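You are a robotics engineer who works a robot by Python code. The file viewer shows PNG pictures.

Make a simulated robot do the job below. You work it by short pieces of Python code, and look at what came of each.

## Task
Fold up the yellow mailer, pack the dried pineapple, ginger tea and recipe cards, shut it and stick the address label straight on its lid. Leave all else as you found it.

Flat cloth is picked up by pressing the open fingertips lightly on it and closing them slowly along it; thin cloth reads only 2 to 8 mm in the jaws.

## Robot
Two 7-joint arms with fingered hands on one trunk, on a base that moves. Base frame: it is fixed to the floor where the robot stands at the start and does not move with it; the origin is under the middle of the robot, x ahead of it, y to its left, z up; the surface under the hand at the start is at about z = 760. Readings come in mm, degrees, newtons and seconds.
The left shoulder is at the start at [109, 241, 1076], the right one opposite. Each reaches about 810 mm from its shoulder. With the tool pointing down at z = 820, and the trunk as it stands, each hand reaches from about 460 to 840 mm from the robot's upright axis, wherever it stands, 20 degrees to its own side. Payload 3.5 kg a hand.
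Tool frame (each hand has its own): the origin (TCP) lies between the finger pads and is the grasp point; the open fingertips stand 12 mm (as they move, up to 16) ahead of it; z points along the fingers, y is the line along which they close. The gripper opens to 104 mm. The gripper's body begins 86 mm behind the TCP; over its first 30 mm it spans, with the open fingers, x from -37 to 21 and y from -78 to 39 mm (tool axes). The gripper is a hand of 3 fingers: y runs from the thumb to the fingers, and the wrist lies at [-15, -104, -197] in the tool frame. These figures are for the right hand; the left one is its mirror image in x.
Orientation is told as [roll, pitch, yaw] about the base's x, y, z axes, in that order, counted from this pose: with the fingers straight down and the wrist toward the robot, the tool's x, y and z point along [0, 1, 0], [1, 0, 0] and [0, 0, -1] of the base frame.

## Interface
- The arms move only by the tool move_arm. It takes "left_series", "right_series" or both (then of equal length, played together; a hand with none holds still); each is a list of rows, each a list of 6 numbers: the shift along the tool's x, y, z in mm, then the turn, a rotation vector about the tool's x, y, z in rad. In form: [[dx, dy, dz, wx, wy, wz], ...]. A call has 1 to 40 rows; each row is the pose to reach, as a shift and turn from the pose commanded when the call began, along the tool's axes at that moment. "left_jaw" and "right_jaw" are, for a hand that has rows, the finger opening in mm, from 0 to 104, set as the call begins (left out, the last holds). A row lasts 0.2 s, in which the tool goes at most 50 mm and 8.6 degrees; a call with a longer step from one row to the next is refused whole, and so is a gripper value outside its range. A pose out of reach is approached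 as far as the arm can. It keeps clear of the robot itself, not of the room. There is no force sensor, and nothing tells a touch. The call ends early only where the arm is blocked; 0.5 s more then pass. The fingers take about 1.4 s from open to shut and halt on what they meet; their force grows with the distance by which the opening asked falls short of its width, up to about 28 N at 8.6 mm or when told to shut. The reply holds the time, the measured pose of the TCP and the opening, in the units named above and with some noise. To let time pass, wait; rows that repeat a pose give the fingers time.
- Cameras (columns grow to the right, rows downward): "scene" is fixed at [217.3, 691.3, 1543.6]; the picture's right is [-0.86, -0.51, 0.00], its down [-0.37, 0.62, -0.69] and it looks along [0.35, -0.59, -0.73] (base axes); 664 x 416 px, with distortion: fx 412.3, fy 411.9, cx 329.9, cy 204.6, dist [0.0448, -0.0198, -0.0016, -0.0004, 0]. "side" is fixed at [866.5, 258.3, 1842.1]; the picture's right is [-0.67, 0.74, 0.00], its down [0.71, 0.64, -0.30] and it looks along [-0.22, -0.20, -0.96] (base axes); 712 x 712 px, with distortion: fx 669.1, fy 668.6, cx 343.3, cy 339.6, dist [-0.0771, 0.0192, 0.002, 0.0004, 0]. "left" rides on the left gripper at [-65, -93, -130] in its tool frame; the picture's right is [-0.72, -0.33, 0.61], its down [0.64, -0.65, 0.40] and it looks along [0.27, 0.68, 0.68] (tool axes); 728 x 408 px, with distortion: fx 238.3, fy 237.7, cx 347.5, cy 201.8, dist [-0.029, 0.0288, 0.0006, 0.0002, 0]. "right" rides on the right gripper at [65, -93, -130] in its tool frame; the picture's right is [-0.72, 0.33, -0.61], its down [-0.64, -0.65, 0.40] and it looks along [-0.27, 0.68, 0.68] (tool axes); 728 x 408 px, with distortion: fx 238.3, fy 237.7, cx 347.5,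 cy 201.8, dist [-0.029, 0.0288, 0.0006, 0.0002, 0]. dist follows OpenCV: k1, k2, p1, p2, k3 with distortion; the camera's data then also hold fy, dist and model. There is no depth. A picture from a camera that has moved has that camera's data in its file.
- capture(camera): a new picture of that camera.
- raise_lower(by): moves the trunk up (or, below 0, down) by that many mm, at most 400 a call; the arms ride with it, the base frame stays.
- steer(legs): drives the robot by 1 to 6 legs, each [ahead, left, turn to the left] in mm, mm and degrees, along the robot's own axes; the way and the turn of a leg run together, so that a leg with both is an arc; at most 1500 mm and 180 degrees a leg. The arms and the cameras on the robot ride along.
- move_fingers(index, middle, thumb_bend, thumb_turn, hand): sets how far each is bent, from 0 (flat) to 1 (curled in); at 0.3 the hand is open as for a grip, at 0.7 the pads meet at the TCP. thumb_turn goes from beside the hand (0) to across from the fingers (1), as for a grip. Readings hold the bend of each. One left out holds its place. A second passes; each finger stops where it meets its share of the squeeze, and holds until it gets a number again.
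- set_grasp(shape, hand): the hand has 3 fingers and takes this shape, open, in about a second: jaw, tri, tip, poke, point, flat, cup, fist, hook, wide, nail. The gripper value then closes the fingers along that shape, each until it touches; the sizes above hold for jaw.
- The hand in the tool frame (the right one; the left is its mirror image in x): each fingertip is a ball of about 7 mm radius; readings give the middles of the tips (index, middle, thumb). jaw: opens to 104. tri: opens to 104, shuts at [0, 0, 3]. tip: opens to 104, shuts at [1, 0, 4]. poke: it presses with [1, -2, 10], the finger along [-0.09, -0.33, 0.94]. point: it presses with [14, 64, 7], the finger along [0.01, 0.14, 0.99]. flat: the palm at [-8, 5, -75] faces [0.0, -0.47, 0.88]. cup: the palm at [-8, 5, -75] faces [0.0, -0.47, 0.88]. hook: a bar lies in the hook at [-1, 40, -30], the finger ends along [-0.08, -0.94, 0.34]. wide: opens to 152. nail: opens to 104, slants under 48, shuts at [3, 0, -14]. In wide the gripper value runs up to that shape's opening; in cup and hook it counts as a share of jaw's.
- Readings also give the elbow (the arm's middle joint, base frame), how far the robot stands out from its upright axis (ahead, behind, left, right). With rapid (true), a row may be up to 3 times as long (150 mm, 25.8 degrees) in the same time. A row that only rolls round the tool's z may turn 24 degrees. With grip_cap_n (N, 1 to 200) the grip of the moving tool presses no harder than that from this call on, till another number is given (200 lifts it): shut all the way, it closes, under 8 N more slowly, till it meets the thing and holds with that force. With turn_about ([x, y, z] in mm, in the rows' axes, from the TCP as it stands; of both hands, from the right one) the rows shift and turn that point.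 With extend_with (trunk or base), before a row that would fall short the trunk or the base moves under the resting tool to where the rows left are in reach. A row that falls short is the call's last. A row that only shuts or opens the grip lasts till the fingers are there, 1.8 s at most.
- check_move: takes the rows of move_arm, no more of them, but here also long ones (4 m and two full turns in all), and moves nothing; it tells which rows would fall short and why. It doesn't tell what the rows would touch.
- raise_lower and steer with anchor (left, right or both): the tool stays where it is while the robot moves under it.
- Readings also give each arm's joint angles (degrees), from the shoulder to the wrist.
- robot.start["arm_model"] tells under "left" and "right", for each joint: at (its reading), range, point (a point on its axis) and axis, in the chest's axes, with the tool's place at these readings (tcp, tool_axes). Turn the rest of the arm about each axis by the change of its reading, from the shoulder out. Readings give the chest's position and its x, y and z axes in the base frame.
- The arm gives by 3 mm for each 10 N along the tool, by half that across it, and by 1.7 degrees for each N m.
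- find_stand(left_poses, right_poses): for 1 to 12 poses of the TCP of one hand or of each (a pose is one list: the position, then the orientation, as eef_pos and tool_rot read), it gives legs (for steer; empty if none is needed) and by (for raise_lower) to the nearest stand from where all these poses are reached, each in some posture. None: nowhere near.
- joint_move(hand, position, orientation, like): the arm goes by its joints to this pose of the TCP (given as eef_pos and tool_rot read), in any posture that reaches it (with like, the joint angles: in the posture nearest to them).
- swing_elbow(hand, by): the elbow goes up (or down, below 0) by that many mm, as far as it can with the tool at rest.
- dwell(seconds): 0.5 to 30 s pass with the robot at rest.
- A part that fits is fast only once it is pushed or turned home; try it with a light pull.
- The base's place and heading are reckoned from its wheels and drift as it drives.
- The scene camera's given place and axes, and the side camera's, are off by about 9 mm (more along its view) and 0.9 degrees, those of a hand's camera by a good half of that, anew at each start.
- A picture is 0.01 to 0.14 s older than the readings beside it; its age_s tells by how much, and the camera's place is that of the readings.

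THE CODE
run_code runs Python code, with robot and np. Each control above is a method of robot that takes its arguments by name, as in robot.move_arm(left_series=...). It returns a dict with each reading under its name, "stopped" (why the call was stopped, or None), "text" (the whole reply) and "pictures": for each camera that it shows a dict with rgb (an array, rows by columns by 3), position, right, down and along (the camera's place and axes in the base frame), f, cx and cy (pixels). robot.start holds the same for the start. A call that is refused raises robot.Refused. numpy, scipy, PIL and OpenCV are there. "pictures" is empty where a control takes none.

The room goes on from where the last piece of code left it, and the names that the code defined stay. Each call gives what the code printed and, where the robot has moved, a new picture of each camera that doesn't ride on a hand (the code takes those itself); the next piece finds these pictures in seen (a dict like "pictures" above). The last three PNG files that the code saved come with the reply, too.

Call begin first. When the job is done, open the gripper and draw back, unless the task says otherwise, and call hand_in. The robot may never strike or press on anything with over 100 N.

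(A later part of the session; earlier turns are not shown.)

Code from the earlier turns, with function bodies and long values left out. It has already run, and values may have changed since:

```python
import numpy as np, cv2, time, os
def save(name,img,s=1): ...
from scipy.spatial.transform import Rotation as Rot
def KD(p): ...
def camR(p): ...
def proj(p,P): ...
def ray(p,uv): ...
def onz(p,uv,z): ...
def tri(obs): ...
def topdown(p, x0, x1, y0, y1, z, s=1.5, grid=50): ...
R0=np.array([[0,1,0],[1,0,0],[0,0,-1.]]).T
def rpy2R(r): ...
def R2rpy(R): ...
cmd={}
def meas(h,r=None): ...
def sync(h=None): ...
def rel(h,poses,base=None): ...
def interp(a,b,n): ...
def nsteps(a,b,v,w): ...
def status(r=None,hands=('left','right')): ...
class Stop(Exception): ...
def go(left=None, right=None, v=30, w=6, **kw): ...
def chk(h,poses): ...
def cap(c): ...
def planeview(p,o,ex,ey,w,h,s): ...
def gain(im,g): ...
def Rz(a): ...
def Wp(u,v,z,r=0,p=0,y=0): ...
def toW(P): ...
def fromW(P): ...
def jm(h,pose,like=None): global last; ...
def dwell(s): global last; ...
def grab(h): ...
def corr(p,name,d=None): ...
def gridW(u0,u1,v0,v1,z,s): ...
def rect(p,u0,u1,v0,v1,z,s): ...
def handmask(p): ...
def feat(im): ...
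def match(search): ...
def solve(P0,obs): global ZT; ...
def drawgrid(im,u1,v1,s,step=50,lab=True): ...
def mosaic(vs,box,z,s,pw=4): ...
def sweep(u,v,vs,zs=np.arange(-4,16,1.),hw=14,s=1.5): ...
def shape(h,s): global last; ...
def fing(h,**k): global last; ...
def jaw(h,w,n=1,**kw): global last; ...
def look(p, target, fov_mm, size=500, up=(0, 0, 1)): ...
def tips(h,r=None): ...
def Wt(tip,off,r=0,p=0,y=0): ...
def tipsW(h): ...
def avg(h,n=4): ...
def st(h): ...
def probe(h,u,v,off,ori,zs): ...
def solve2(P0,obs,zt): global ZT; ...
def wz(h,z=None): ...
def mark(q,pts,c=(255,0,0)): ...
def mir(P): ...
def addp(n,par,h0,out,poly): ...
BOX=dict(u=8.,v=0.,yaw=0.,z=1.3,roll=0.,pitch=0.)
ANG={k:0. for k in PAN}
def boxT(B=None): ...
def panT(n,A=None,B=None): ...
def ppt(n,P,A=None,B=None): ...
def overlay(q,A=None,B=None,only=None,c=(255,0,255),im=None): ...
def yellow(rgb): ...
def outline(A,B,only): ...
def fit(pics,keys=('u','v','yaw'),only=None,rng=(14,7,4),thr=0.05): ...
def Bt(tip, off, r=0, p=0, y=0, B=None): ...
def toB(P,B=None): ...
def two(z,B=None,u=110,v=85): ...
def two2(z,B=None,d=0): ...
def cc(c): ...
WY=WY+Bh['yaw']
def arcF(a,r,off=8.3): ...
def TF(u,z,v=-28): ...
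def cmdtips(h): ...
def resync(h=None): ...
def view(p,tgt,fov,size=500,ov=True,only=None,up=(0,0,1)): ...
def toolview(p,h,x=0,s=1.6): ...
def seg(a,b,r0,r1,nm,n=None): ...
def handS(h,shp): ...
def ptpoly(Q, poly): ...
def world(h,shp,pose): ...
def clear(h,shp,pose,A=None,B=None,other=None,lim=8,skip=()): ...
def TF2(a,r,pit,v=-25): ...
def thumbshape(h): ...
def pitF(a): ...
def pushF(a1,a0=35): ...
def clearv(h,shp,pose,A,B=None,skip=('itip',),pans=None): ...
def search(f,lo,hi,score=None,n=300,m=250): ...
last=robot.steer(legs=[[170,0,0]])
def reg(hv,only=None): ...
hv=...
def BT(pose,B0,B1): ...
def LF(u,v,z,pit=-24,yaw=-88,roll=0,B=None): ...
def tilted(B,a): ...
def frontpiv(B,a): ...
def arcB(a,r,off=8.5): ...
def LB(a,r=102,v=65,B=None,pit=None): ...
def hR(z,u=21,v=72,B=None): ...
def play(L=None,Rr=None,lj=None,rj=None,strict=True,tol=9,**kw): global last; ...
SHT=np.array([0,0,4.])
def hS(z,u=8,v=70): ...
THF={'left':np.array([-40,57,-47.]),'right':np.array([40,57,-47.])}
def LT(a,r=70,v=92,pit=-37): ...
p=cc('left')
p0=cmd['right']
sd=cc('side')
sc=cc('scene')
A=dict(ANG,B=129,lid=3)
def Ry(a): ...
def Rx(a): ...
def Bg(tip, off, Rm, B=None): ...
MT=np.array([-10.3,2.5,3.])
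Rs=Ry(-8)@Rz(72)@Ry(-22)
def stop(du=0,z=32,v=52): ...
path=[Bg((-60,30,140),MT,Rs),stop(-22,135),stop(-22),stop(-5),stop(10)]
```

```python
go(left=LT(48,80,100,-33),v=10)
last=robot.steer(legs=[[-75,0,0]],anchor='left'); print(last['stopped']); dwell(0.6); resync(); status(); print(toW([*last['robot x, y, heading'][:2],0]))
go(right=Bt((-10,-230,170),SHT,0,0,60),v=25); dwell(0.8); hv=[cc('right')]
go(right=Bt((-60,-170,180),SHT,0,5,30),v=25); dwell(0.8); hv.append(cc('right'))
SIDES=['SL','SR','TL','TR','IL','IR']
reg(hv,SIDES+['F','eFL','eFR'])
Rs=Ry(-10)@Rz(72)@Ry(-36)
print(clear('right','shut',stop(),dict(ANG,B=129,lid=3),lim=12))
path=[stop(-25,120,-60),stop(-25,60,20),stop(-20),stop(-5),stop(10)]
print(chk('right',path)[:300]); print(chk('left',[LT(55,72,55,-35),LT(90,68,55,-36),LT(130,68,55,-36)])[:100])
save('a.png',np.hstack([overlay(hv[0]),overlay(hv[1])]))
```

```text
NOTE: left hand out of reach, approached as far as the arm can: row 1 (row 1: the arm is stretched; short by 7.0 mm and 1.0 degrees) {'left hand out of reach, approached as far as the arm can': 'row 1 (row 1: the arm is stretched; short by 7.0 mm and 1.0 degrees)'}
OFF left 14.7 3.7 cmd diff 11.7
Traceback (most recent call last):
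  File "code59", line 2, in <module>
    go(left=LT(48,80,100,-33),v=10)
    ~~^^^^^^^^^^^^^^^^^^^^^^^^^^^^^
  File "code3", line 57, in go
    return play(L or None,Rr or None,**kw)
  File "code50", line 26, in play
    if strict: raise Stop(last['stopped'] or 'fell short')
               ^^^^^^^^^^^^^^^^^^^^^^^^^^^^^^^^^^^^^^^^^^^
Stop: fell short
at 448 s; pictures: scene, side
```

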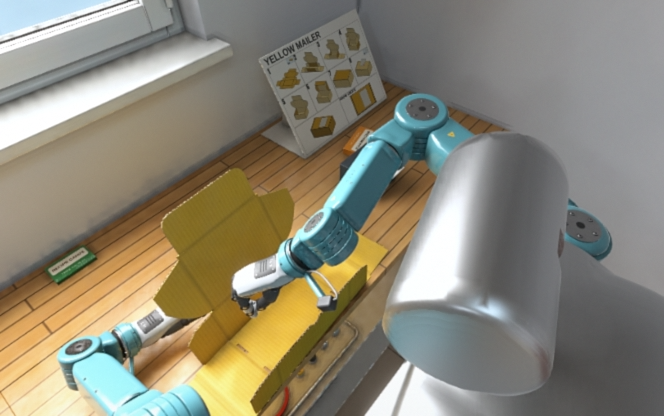

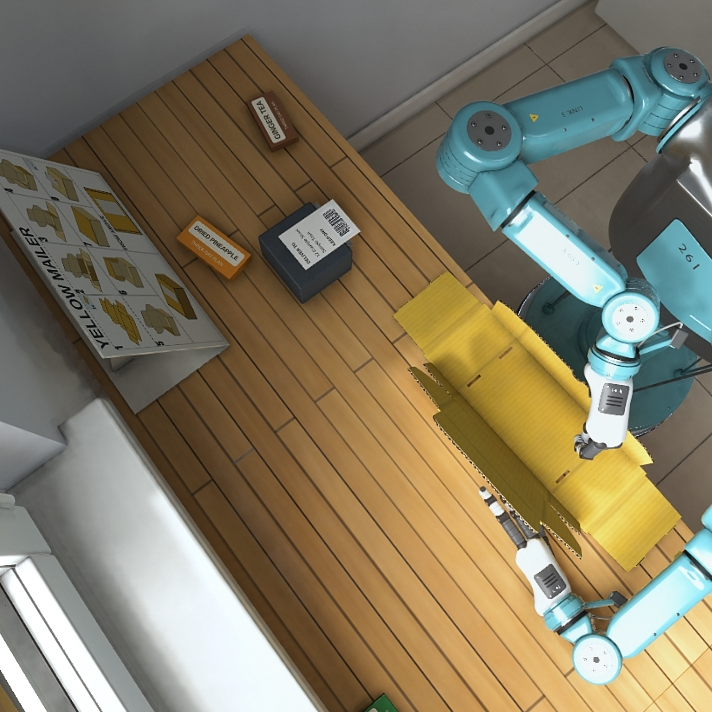

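```python
last=robot.steer(legs=[[0,0,-15]],anchor='left'); print(last['stopped']); dwell(0.6); resync(); status(); print(toW([*last['robot x, y, heading'][:2],0]),toB(tips('left')))
go(right=Bt((-10,-200,170),SHT,0,0,45),v=25); dwell(0.8); hv=[cc('right')]
go(right=Bt((-60,-150,180),SHT,0,5,20),v=25); dwell(0.8); hv.append(cc('right'))
SIDES=['SL','SR','TL','TR','IL','IR']
reg(hv,SIDES+['F','eFL','eFR'])
Rs=Ry(-10)@Rz(72)@Ry(-36)
print(clear('right','shut',stop(),dict(ANG,B=129,lid=3),lim=12))
path=[Bg((-90,0,140),MT,Rz(50)@Ry(-10)),stop(-28,110,40),stop(-22),stop(-5),stop(10)]
print(chk('right',path)[:300]); print(chk('left',[LT(55,72,55,-35),LT(90,68,55,-36),LT(130,68,55,-36)])[:100])
save('a.png',np.hstack([overlay(hv[0]),overlay(hv[1])]))
```

```text
None
left [673.7, 466.1, 746.3] [0.0, -36.4, -104.4] w 96.0 err [-0.1  0.9  0.3] 0.0 q [45.8, 32.8, -9.5, 57.0, 106.3, -89.1, -91.1]
right [498.9, 327.4, 893.5] [0.0, -8.9, 18.3] w 0.3 err [-1.4  0.3 -0.3] 0.0 q [110.9, 19.5, -96.9, 121.2, 49.6, -61.9, 71.3]
t 451.6 stopped None
[-423.29050934    1.92806696 -760.        ] [[143.10147361  50.1636151   62.70844861]
 [164.97284825  36.70700469  64.57997409]
 [120.28558888  98.21827857  57.57768619]]
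fit {'u': 29.0, 'v': -4.5, 'yaw': 3.2} n [159] med px 0.61
fit {'u': 27.3, 'v': -7.2, 'yaw': 3.6} n [150, 117] med px 0.53
drift [-2.2 -2.3  0. ] yaw 0.35
{'F:m1': 7.4, 'F:mtip': 0.1, 'F:m2': 2.7}
right hand would fall short: row 1, 2, 3, 4, 5 (row 1: the arm would meet the robot's body; short by 12.0 mm and 3.0 degrees; another posture of the arm reaches the last pose; with extend_with the robot looks for a place from which the rows are in reach)
right fingertips at the last pose, as now ben
every row is in reach
left fingertips at the last pose, as now bent (base frame): [[553.0, 375.0, 82
at 457 s; pictures: scene, side, a.png
```

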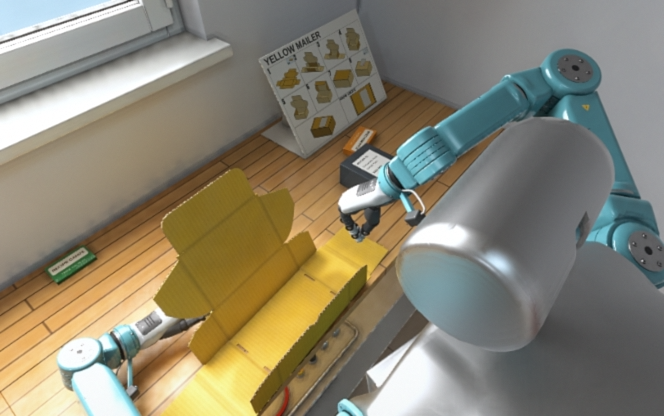

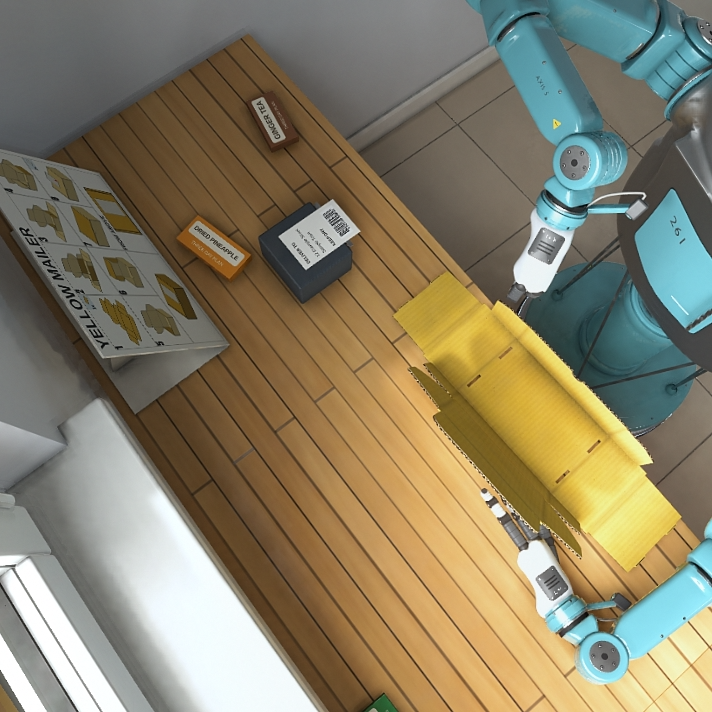

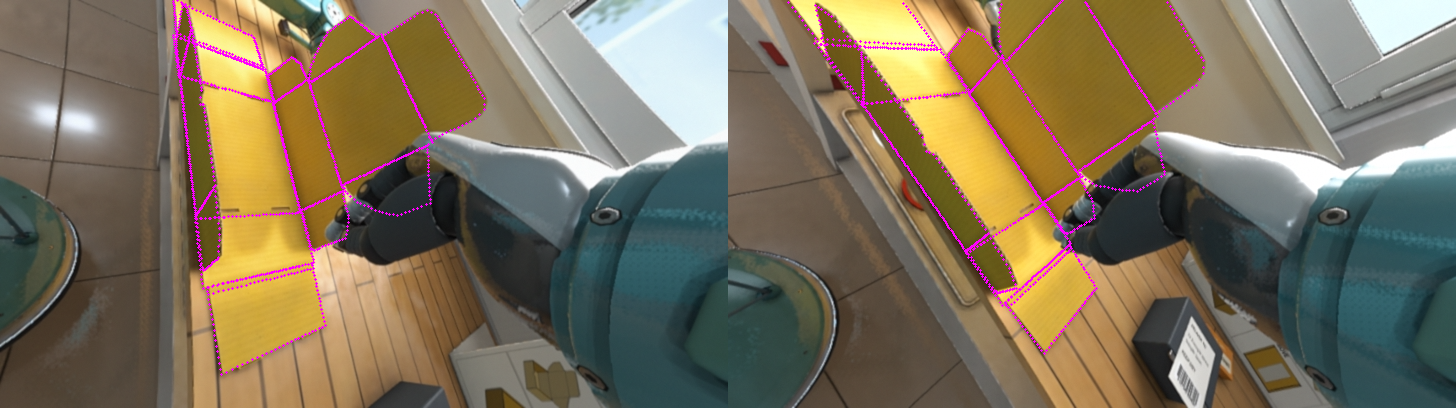

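```python
def P6(p): return [float(x) for x in np.r_[p[0],R2rpy(p[1])]]
Rs=Ry(-6)@Rz(76)@Ry(-36)
print(clear('right','shut',stop(),dict(ANG,B=129,lid=3),lim=12))
r=robot.find_stand(left_poses=[P6(cmd['left']),P6(LT(55,72,55,-35)),P6(LT(130,68,55,-36))],right_poses=[P6(stop(-25,32,-40)),P6(stop(-20)),P6(stop(5))]); print({k:v for k,v in r.items() if k!='pictures'})
for q_ in (stop(-20),stop(0)): print(chk('right',[stop(-25,32,-120),q_])[:330])
```

```text
{'F:m1': 4.6, 'F:mtip': 0.2, 'F:m2': 1.7}
{'stopped': None, 'text': 'legs: [[75.0, 75.0, 0.0]]\nby: 0.0', 'legs': [[75.0, 75.0, 0.0]], 'by': 0.0}
every row is in reach
right fingertips at the last pose, as now bent (base frame): [[388.0, 445.0, 789.0], [403.0, 439.0, 791.0], [395.0, 439.0, 791.0]]
every row is in reach
right fingertips at the last pose, as now bent (base frame): [[408.0, 443.0, 789.0], [423.0, 436.0, 791.0], [415.0, 436.0, 791.0]]
at 457 s; pictures: scene, side
```

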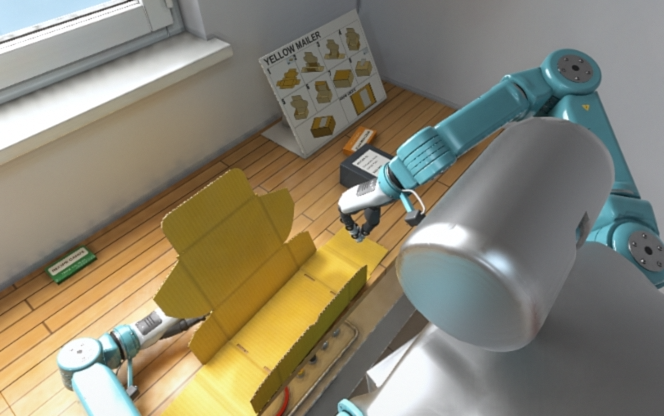

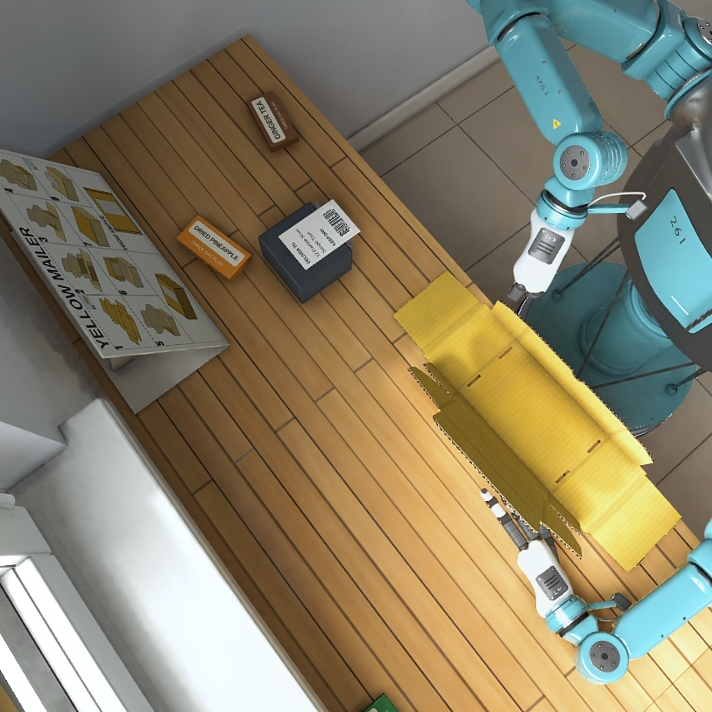

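```python
def dense(h,poses,v=20,w=6):
    a=cmd[h]; L=[]
    for q_ in poses: L+=interp(a,q_,nsteps(a,q_,v,w)); a=q_
    return L
def vet(h,shp,poses,lim=3,A=None,other=None,skip=()):
    L=dense(h,poses); worst={}
    for i,q_ in enumerate(L):
        for k,d in clear(h,shp,q_,A,other=other,lim=lim,skip=skip).items():
            if d<worst.get(k,(1e9,))[0]: worst[k]=(d,i)
    L2=L if len(L)<=40 else [L[int(round(i))] for i in np.linspace(0,len(L)-1,40)]
    c=chk(h,L2); ok=c.startswith('every'); print(h,len(L),'rows',worst,'OK' if ok else c.split('\n')[0][:260]); return ok and all(d>-1.5 for d,i in worst.values())
path=[Bg((-115,-150,140),MT,Rz(45)@Ry(-10)),stop(-30,40,-120),stop(-20),stop(-3)]
pl=[LT(52,72,75,-35),LT(58,68,55,-36)]
if vet('right','shut',path) and vet('left','flat',pl):
    go(right=path[:3],v=20); go(right=path[3],v=6); go(left=pl,v=12); st('right'); st('left'); print(toB(tips('right')))
    p=cc('right'); save('a.png',overlay(p))
```

```text
right 23 rows {} right hand would fall short: row 4, 5, 6, 7, 8, 9 (row 4: joint 4 at its end (1 is at the shoulder); short by 13.0 mm and 4.0 degrees; another posture of the arm reaches the last pose; with extend_with the robot looks for a place from which the rows are in rea
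at 457 s; pictures: scene, side
```

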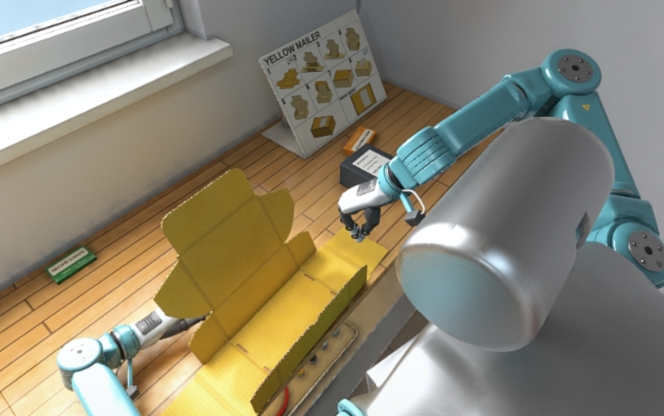

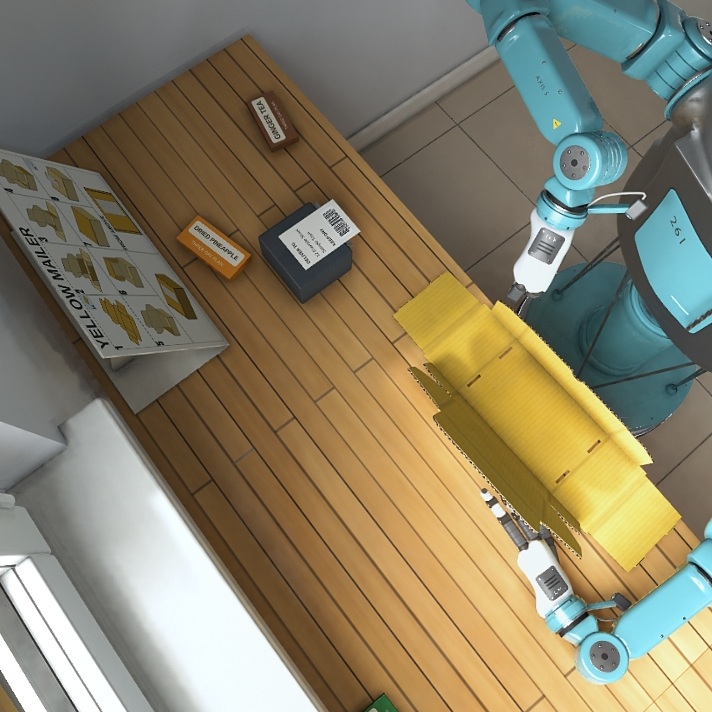

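```python
path=[Bg((-45,-215,140),MT,Rz(55)@Ry(-10)),Bg((-60,-225,55),MT,Rs),stop(-30,40,-205),stop(-25,34,-100),stop(-20),stop(-3)]
if vet('right','shut',path) and vet('left','flat',pl):
    go(right=path[:-1],v=22); go(right=path[-1],v=6); go(left=pl,v=12); st('right'); st('left'); print(toB(tips('right')))
    p=cc('right'); save('a.png',overlay(p))
```

```text
right 31 rows {} OK
left 4 rows {} OK
right tips [[-75.5, 41.5, 27.4], [-58.4, 38.0, 30.1], [-66.6, 37.6, 30.4]] err [-0.2 -0.7 -1.2] 0.2 loc [[7.2, 1.1, 4.0], [-10.5, 1.4, 3.1], [-2.6, 0.6, 1.0]] w 0.3
left tips [[163.5, 8.0, 59.4], [186.0, -4.3, 61.1], [138.1, 54.8, 54.6]] err [ 0.7 -0.4  0.6] 0.3 loc [[-12.1, 95.8, -24.3], [11.2, 105.6, -19.4], [-40.4, 56.5, -46.9]] w 96.0
[[-99.61385109  55.04609381  27.35092656]
 [-82.69738201  50.51386245  30.0862424 ]
 [-90.90272674  50.59047107  30.44183885]]
at 465 s; pictures: scene, side, a.png
```

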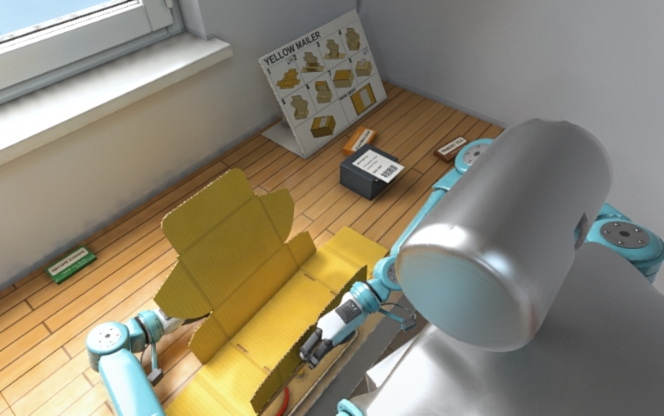

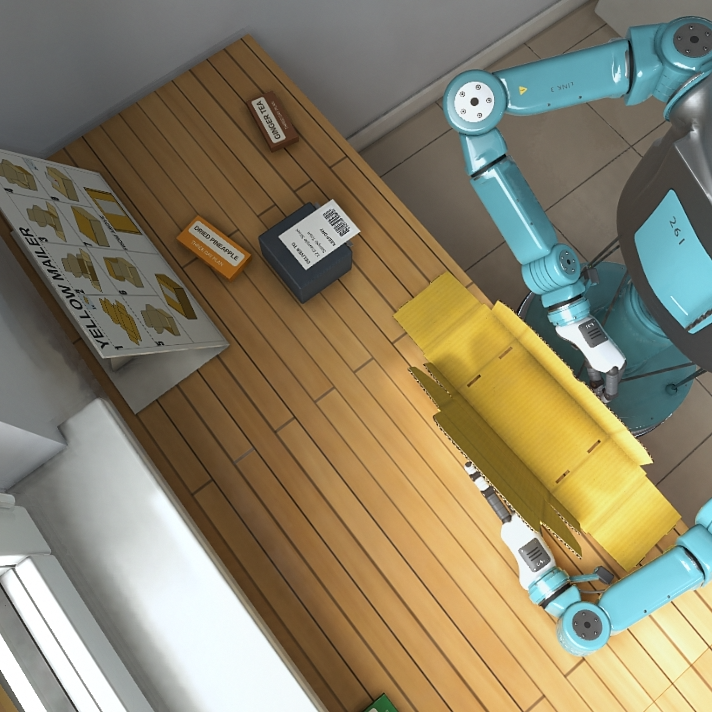

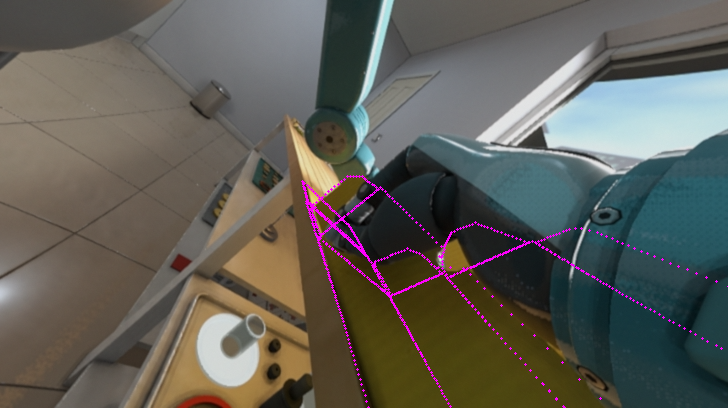

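```python
go(right=stop(1,36),v=3)
go(left=[LT(a,r,55,-36) for a,r in zip(np.linspace(60,110,11),np.linspace(72,65,11))],v=7,w=3); dwell(0.5); st('right'); st('left')
def fitall(B0_):
    global sd,sc,pL
    ANG.update(B=B0_,lid=1); sd=cc('side'); sc=cc('scene'); pL=cc('left')
    fit([sd,sc],keys=('u','v','yaw'),only=SIDES); fit([sc,sd],keys=('B','lid'),only=['B','lid','tuck','dR','eBR','dL'],rng=(20,10,4))
    save('a.png',np.hstack([view(sc,(50,0,100),500,408),overlay(pL)]))
BOX['u']-=6; fitall(103)
```

```text
right tips [[-72.2, 42.1, 32.2], [-55.0, 38.6, 34.9], [-63.2, 38.2, 35.2]] err [-0.9 -0.4 -0.4] 0.3 loc [[7.2, 1.1, 4.0], [-10.5, 1.4, 3.1], [-2.6, 0.6, 1.0]] w 0.3
left tips [[107.5, 4.6, 69.7], [130.1, -7.7, 71.3], [78.2, 53.1, 65.2]] err [ 1.2 -0.4 -0.3] 0.5 loc [[-12.1, 95.8, -24.3], [11.2, 105.6, -19.4], [-44.3, 55.3, -48.0]] w 96.0
fit {'u': 17.5, 'v': -9.1, 'yaw': 4.2} n [90, 45] med px 0.58
fit {'B': 107.2, 'lid': 0.4} n [99, 39] med px 0.58
at 469 s; pictures: scene, side, a.png
```

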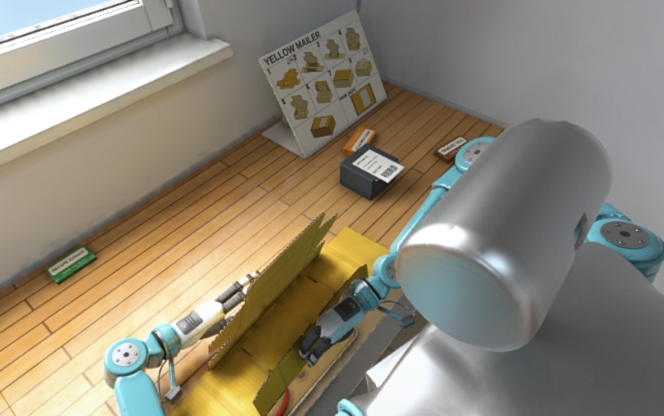

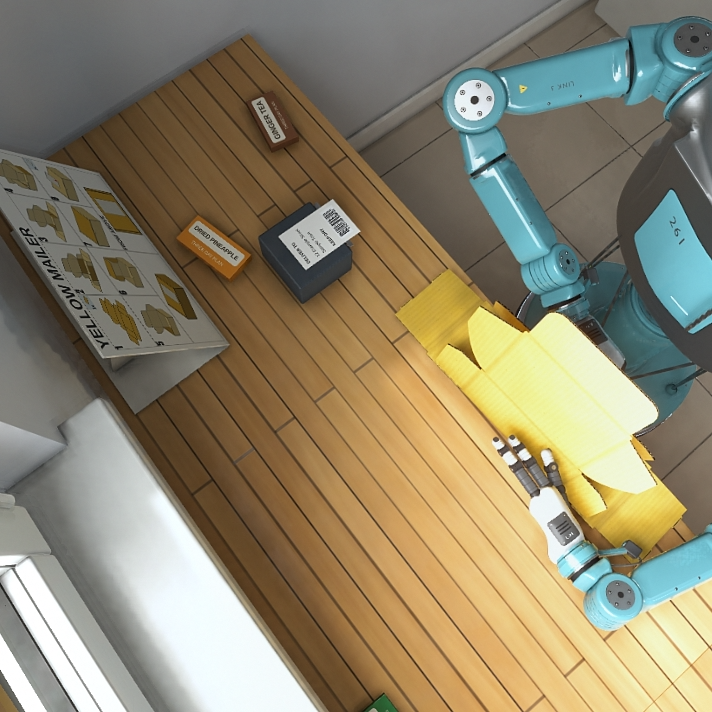

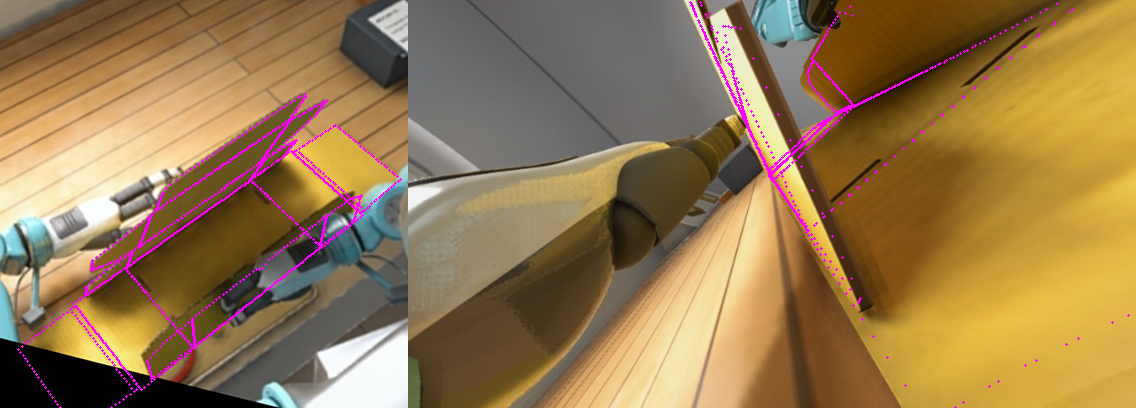

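```python
t=toB(cmd['left'][0]+cmd['left'][1]@THF['left']); print(t, np.degrees(np.arctan2(t[2]-1.3,t[0]-71))+np.degrees(np.arcsin(8.5/np.hypot(t[0]-71,t[2]-1.3))))
go(left=[LT(a,66,55,-36) for a in (112,116,120,123,126)],v=6,w=3); dwell(0.5); st('right'); st('left')
fitall(123)
```

```text
[67.29532666 55.52153033 65.28719157] 100.93440584813438
right tips [[-71.8, 41.4, 32.5], [-54.7, 38.0, 35.2], [-62.9, 37.5, 35.5]] err [-0.5 -1.  -0.1] 0.3 loc [[7.2, 1.1, 4.0], [-10.5, 1.4, 3.1], [-2.6, 0.6, 1.0]] w 0.3
left tips [[79.8, 1.9, 64.7], [102.5, -10.1, 66.4], [56.4, 48.2, 59.9]] err [ 1.5 -0.9  0.2] 0.5 loc [[-12.1, 95.8, -24.3], [11.2, 105.6, -19.4], [-37.9, 56.6, -46.9]] w 96.0
fit {'u': 12.6, 'v': -10.6, 'yaw': 3.7} n [73, 40] med px 0.74
fit {'B': 112.4, 'lid': 13.3} n [45, 8] med px 0.62
at 471 s; pictures: scene, side, a.png
```

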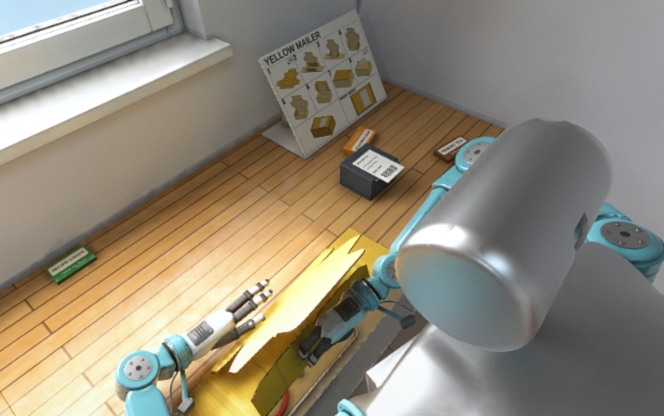

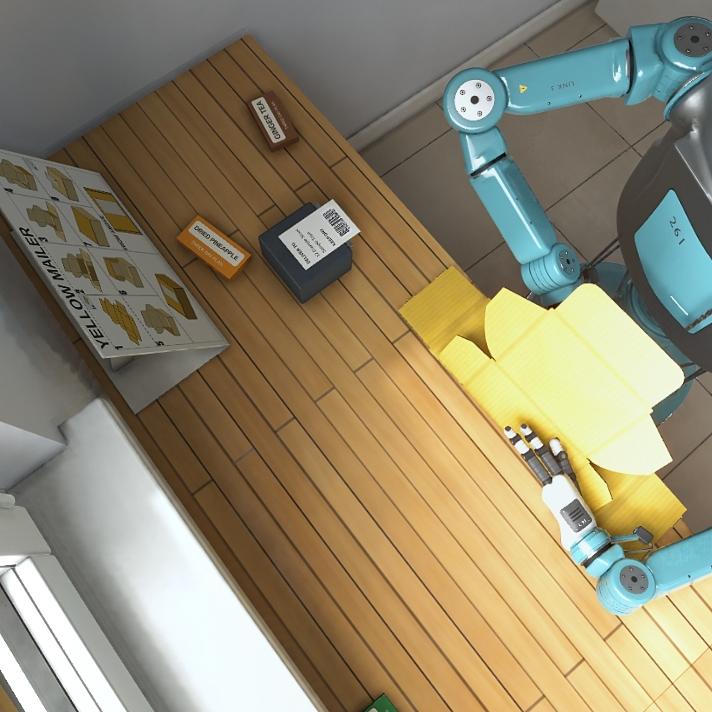

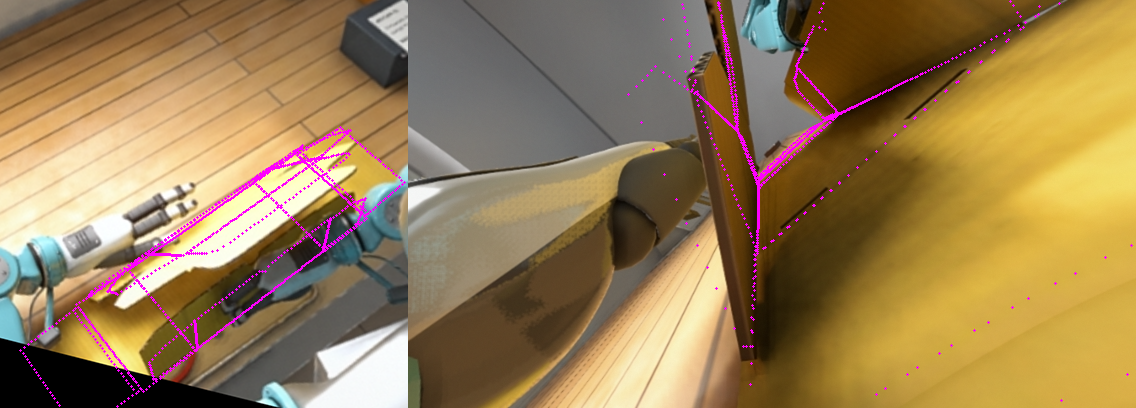

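```python
ANG.update(B=122,lid=1.5,tuck=0)
fit([sd],keys=('u','v','yaw'),only=SIDES)
fit([sd],keys=('B',),only=['lid','tuck','dR','dL'],rng=(20,10,4),thr=0.03)
save('a.png',np.hstack([view(sd,(0,0,100),600,600,up=Rz(WY)@[1,0,0]),view(sc,(30,0,100),500,600)]))
```

```text
fit {'u': 12.0, 'v': -9.8, 'yaw': 3.6} n [74] med px 0.56
fit {'B': 125.6} n [50] med px 0.48
at 471 s; pictures: a.png
```

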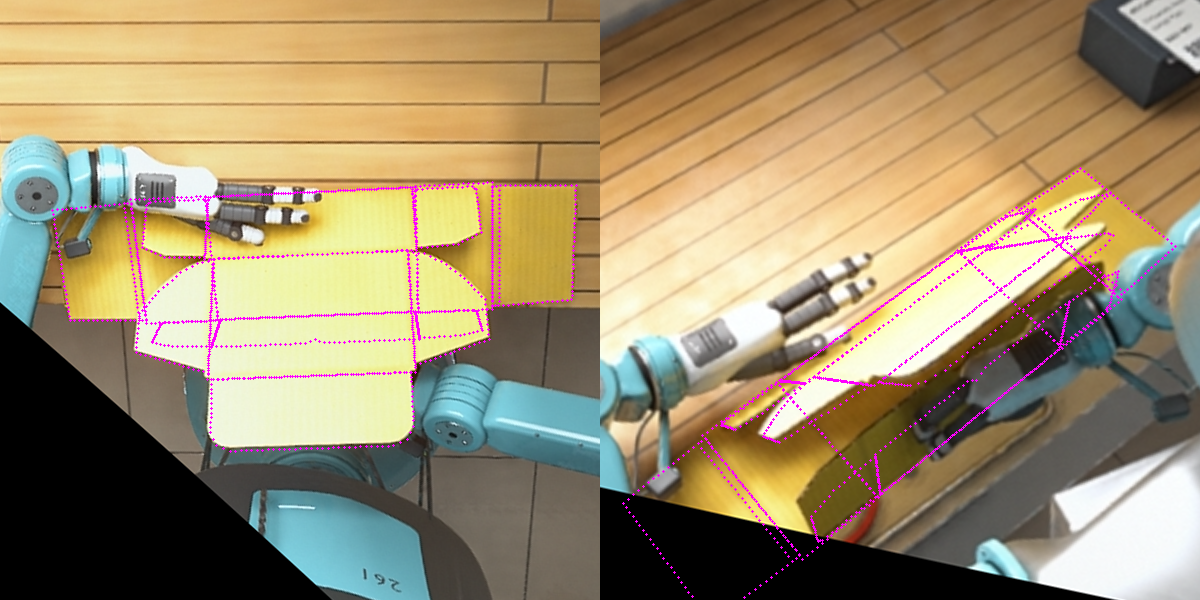

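```python
Bf=dict(BOX); BOX.update(u=17.5,v=-9.1,yaw=4.2)
go(left=[LT(129.5,66,55,-36)],v=3,w=3)
go(left=[LT(a,66+(126-a)*0.05,55,-36) for a in (125,118,110,100,90,80,72)],v=7,w=3); dwell(0.8)
go(right=stop(-22,36),v=8); st('left')
BOX.update(u=22); ANG.update(B=89,lid=0); sd=cc('side'); sc=cc('scene')
fit([sd,sc],keys=('u','v','yaw'),only=SIDES); fit([sc,sd],keys=('B',),only=['B','lid','tuck','dR','eBR','dL'],rng=(20,10,4)); fit([sd],keys=('F',),only=['F','eFL','eFR'],rng=(8,4))
save('a.png',np.hstack([view(sd,(0,0,100),600,600,up=Rz(WY)@[1,0,0]),view(sc,(50,0,100),500,600)]))
```

```text
left tips [[139.0, 6.6, 68.2], [161.7, -5.5, 69.9], [113.3, 53.0, 63.7]] err [ 0.1 -0.6 -0.3] 0.4 loc [[-12.1, 95.8, -24.3], [11.2, 105.6, -19.4], [-40.3, 56.8, -47.0]] w 96.0
fit {'u': 18.0, 'v': -10.4, 'yaw': 2.9} n [90, 62] med px 0.57
fit {'B': 89.5} n [112, 49] med px 0.89
fit {'F': 95.1} n [66] med px 0.77
at 478 s; pictures: scene, side, a.png
```

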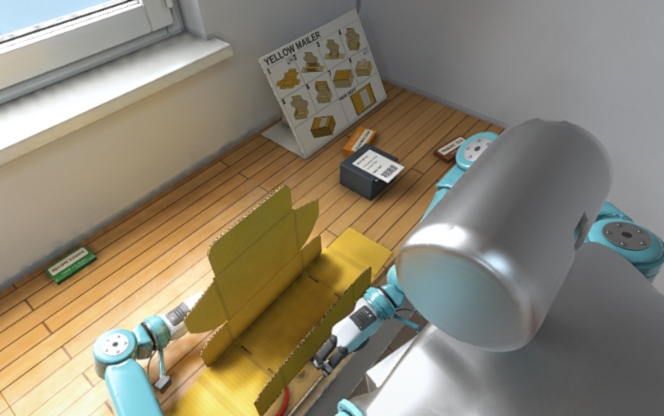

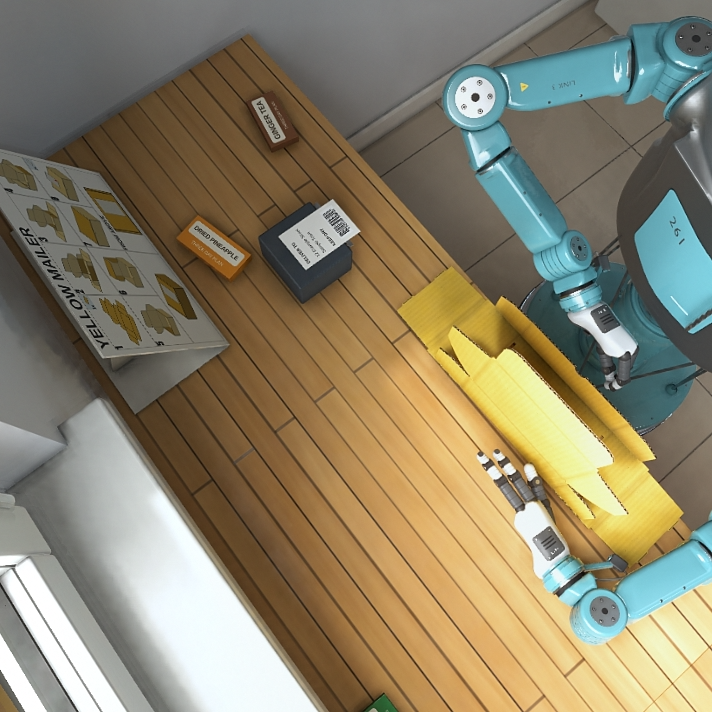

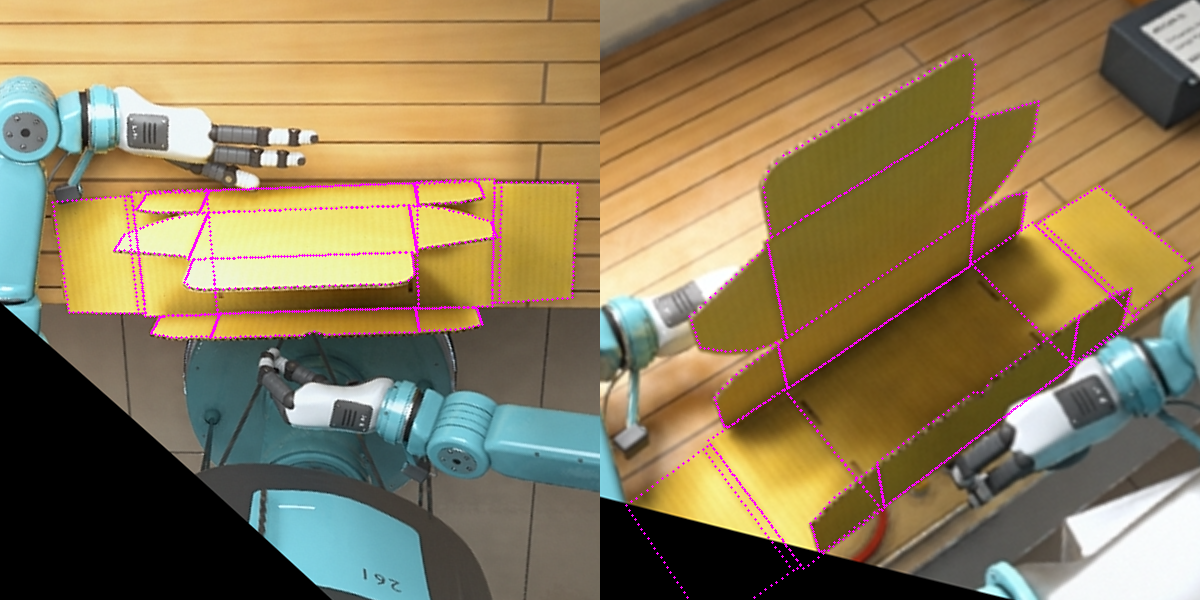

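```python
p0=cmd['left']
pl=[(p0[0]+Rz(WY)@[5,150,15],p0[1]),Bt((40,330,170),(0,0,0),0,-10,-60)]
pr=[stop(-28,36,-100),stop(-30,40,-205),Bg((-60,-235,60),MT,Rs),Bt((0,-270,170),(0,0,0),0,-10,55)]
if vet('left','flat',pl) and vet('right','shut',pr):
    go(left=pl,v=25); go(right=pr,v=25)
    last=robot.steer(legs=[[0,0,17.5]]); dwell(0.6); resync(); print(toW([*last['robot x, y, heading'][:2],0]),last['robot x, y, heading'])
    shape('left','jaw'); dwell(1.5); shape('left','point'); dwell(1); st('left')
    hv=[]
    for a,b in [((0,270,170,0,0,-60),(0,-270,170,0,0,60)),((-50,220,190,0,5,-35),(-50,-220,190,0,5,35))]:
        go(left=Bt(a[:3],(0,0,0),*a[3:]),right=Bt(b[:3],(0,0,0),*b[3:]),v=30,w=7); dwell(0.8); hv+=[cc('left'),cc('right')]
    reg(hv,SIDES); fit(hv,keys=('F','B'),only=['F','eFL','eFR','B','lid','tuck','dL','dR','eBL','eBR'],rng=(8,4))
    save('a.png',np.hstack([overlay(hv[0]),overlay(hv[1])]))
```

```text
left 20 rows {} OK
right 25 rows {} OK
[-422.70404598   -1.11595353 -760.        ] [55.6, 466.1, -7.6]
left tips [[-39.2, 400.6, 177.1], [-83.6, 464.9, 225.0], [-68.3, 416.9, 201.9]] err [0.4 0.3 0.2] 0.0 loc [[-12.0, 58.2, 2.7], [9.5, -7.2, -57.8], [-17.9, 30.4, -27.6]] w 0.1
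fit {'u': 17.5, 'v': -9.7, 'yaw': 2.9} n [93] med px 0.55
fit {'u': 20.4, 'v': -6.4, 'yaw': 3.2} n [68, 89, 36, 52] med px 0.66
drift [3.5 2.6 0. ] yaw 0.32
fit {'F': 92.1, 'B': 84.0} n [124, 129, 94, 96] med px 0.46
at 503 s; pictures: scene, side, a.png
```

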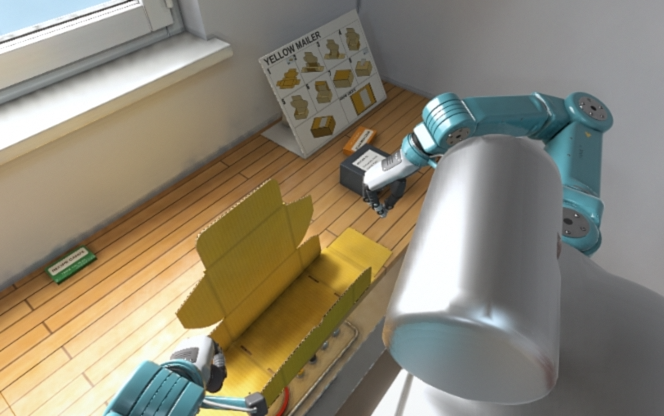

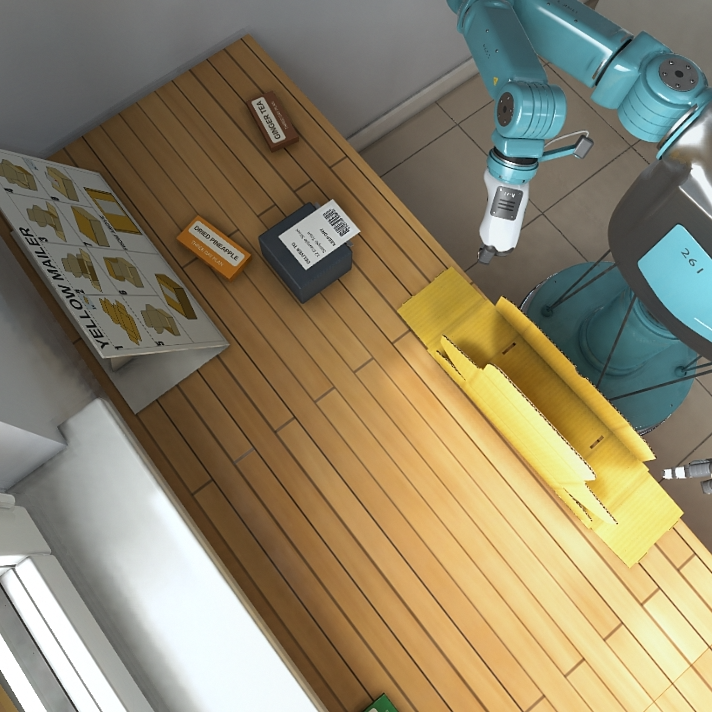

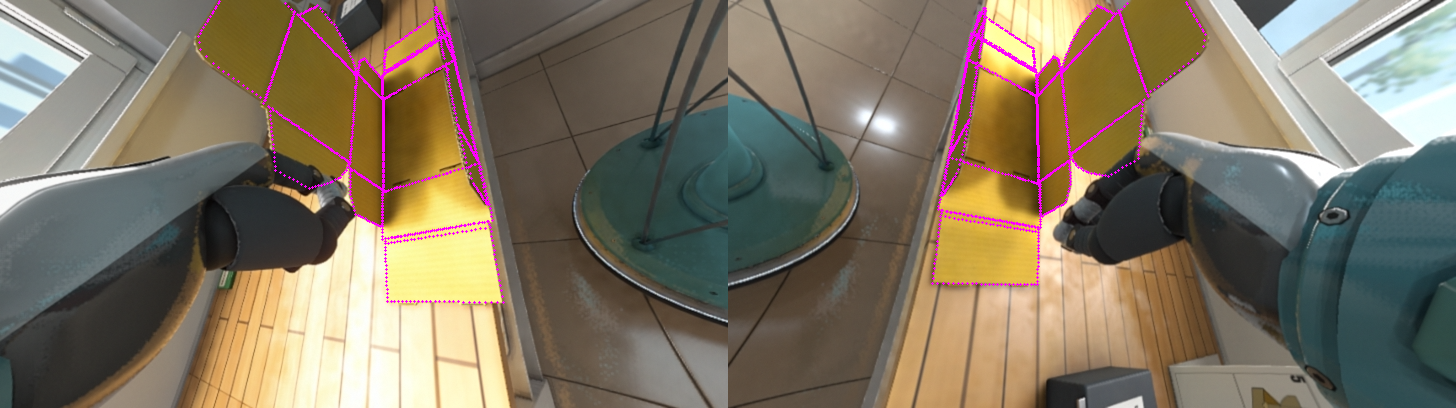

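```python
WALLS=['F','eFL','eFR','B','lid','tuck','dL','dR','eBL','eBR']
for i in range(3):
    hv=[cc('left'),cc('right')]; sc=cc('scene'); sd=cc('side'); print(last['clock'])
    fit(hv+[sc,sd],keys=('F','B','lid'),only=WALLS,rng=(8,4))
    if i<2: dwell(20)
```

```text
502.7
fit {'F': 92.0, 'B': 83.8, 'lid': -0.9} n [99, 101, 170, 78] med px 0.52
522.7
fit {'F': 92.0, 'B': 84.0, 'lid': -1.2} n [98, 101, 170, 82] med px 0.53
542.7
fit {'F': 92.1, 'B': 83.9, 'lid': -0.9} n [99, 101, 170, 89] med px 0.55
at 543 s; pictures: scene, side
```

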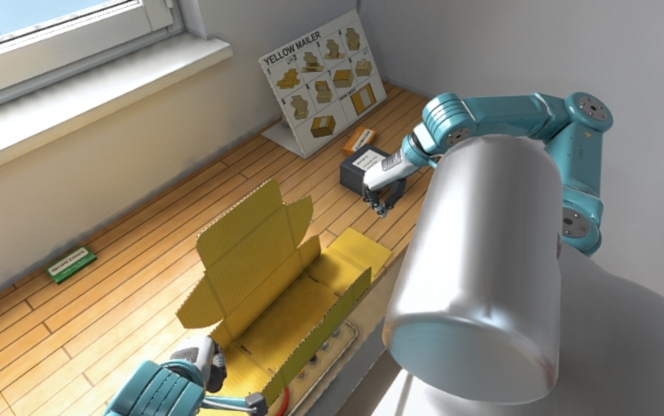

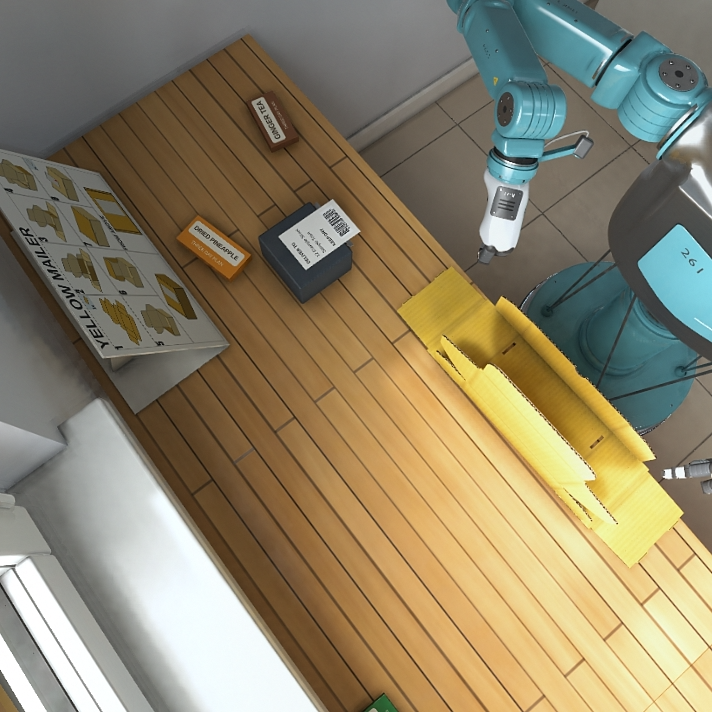

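```python
shape('left','flat'); dwell(1.5); st('left')
go(left=Bt((20,330,170),(0,0,0),0,-10,-60),right=Bt((0,-250,170),(0,0,0),0,-10,55),v=25)
last=robot.steer(legs=[[0,0,-17.5]]); dwell(0.6); resync()
hv=[]
go(left=Bt((0,300,170),(0,0,0),0,0,-65),right=Bt((-10,-230,170),SHT,0,0,45),v=25); dwell(0.8); hv=[cc('right'),cc('left')]
reg(hv,SIDES)
path=[Bg((-45,-215,140),MT,Rz(55)@Ry(-10)),Bg((-60,-225,55),MT,Rs),stop(-30,40,-205),stop(-25,34,-100),stop(-20),stop(-3,36)]
pl=[Bt((80,270,100),THF['left'],0,-30,-85),LT(76,70,235,-36),LT(76,70,55,-36)]
if vet('right','shut',path) and vet('left','flat',pl):
    go(right=path[:-1],v=22); go(right=path[-1],v=6); go(left=pl,v=20); st('right'); st('left')
    go(right=stop(2,36),v=3)
    Bs_=dict(BOX)
    go(left=[LT(a,r,55,-36) for a,r in zip(np.linspace(80,110,7),np.linspace(70,66,7))],v=7,w=3)
    BOX['u']-=9.8
    go(left=[LT(a,66,55,-36) for a in (108,112,116,120,124,128,130)],v=6,w=3); dwell(0.5); Bp=dict(BOX)
    BOX['u']-=4; ANG.update(B=127,lid=1.5); sd=cc('side'); fit([sd],keys=('u','v','yaw'),only=SIDES); fit([sd],keys=('B',),only=['lid','tuck','dR','dL'],rng=(20,10,4),thr=0.03)
    save('a.png',view(sd,(0,0,100),600,600,up=Rz(WY)@[1,0,0]))
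```

```text
left tips [[34.1, 146.3, 204.5], [54.6, 160.3, 199.4], [-13.1, 142.4, 231.9]] err [ 0.9  1.7 -0.2] 0.4 loc [[-11.8, 96.0, -23.6], [11.0, 106.3, -19.5], [-40.3, 55.8, -47.4]] w 96.0
fit {'u': 20.6, 'v': -6.6, 'yaw': 3.0} n [85] med px 0.56
fit {'u': 21.3, 'v': -5.7, 'yaw': 3.2} n [76, 80] med px 0.53
drift [0.8 0.7 0. ] yaw 0.25
right 27 rows {} OK
left 23 rows {} OK
right tips [[-80.3, 43.5, 34.4], [-63.0, 40.8, 36.6], [-72.2, 39.0, 35.8]] err [ 0.7 -1.   0.3] 0.2 loc [[7.1, 2.2, 2.9], [-10.5, 2.9, 3.0], [-1.8, 0.2, 0.8]] w 0.3
left tips [[139.1, 8.4, 72.2], [161.0, -4.9, 73.1], [113.5, 55.5, 66.2]] err [-0.7 -0.2 -0.7] 0.2 loc [[-11.7, 96.1, -25.7], [11.0, 106.3, -19.5], [-40.3, 55.8, -47.4]] w 0.0
fit {'u': 14.7, 'v': -5.5, 'yaw': 3.9} n [73] med px 0.48
fit {'B': 133.6} n [62] med px 0.52
at 572 s; pictures: scene, side, a.png
```

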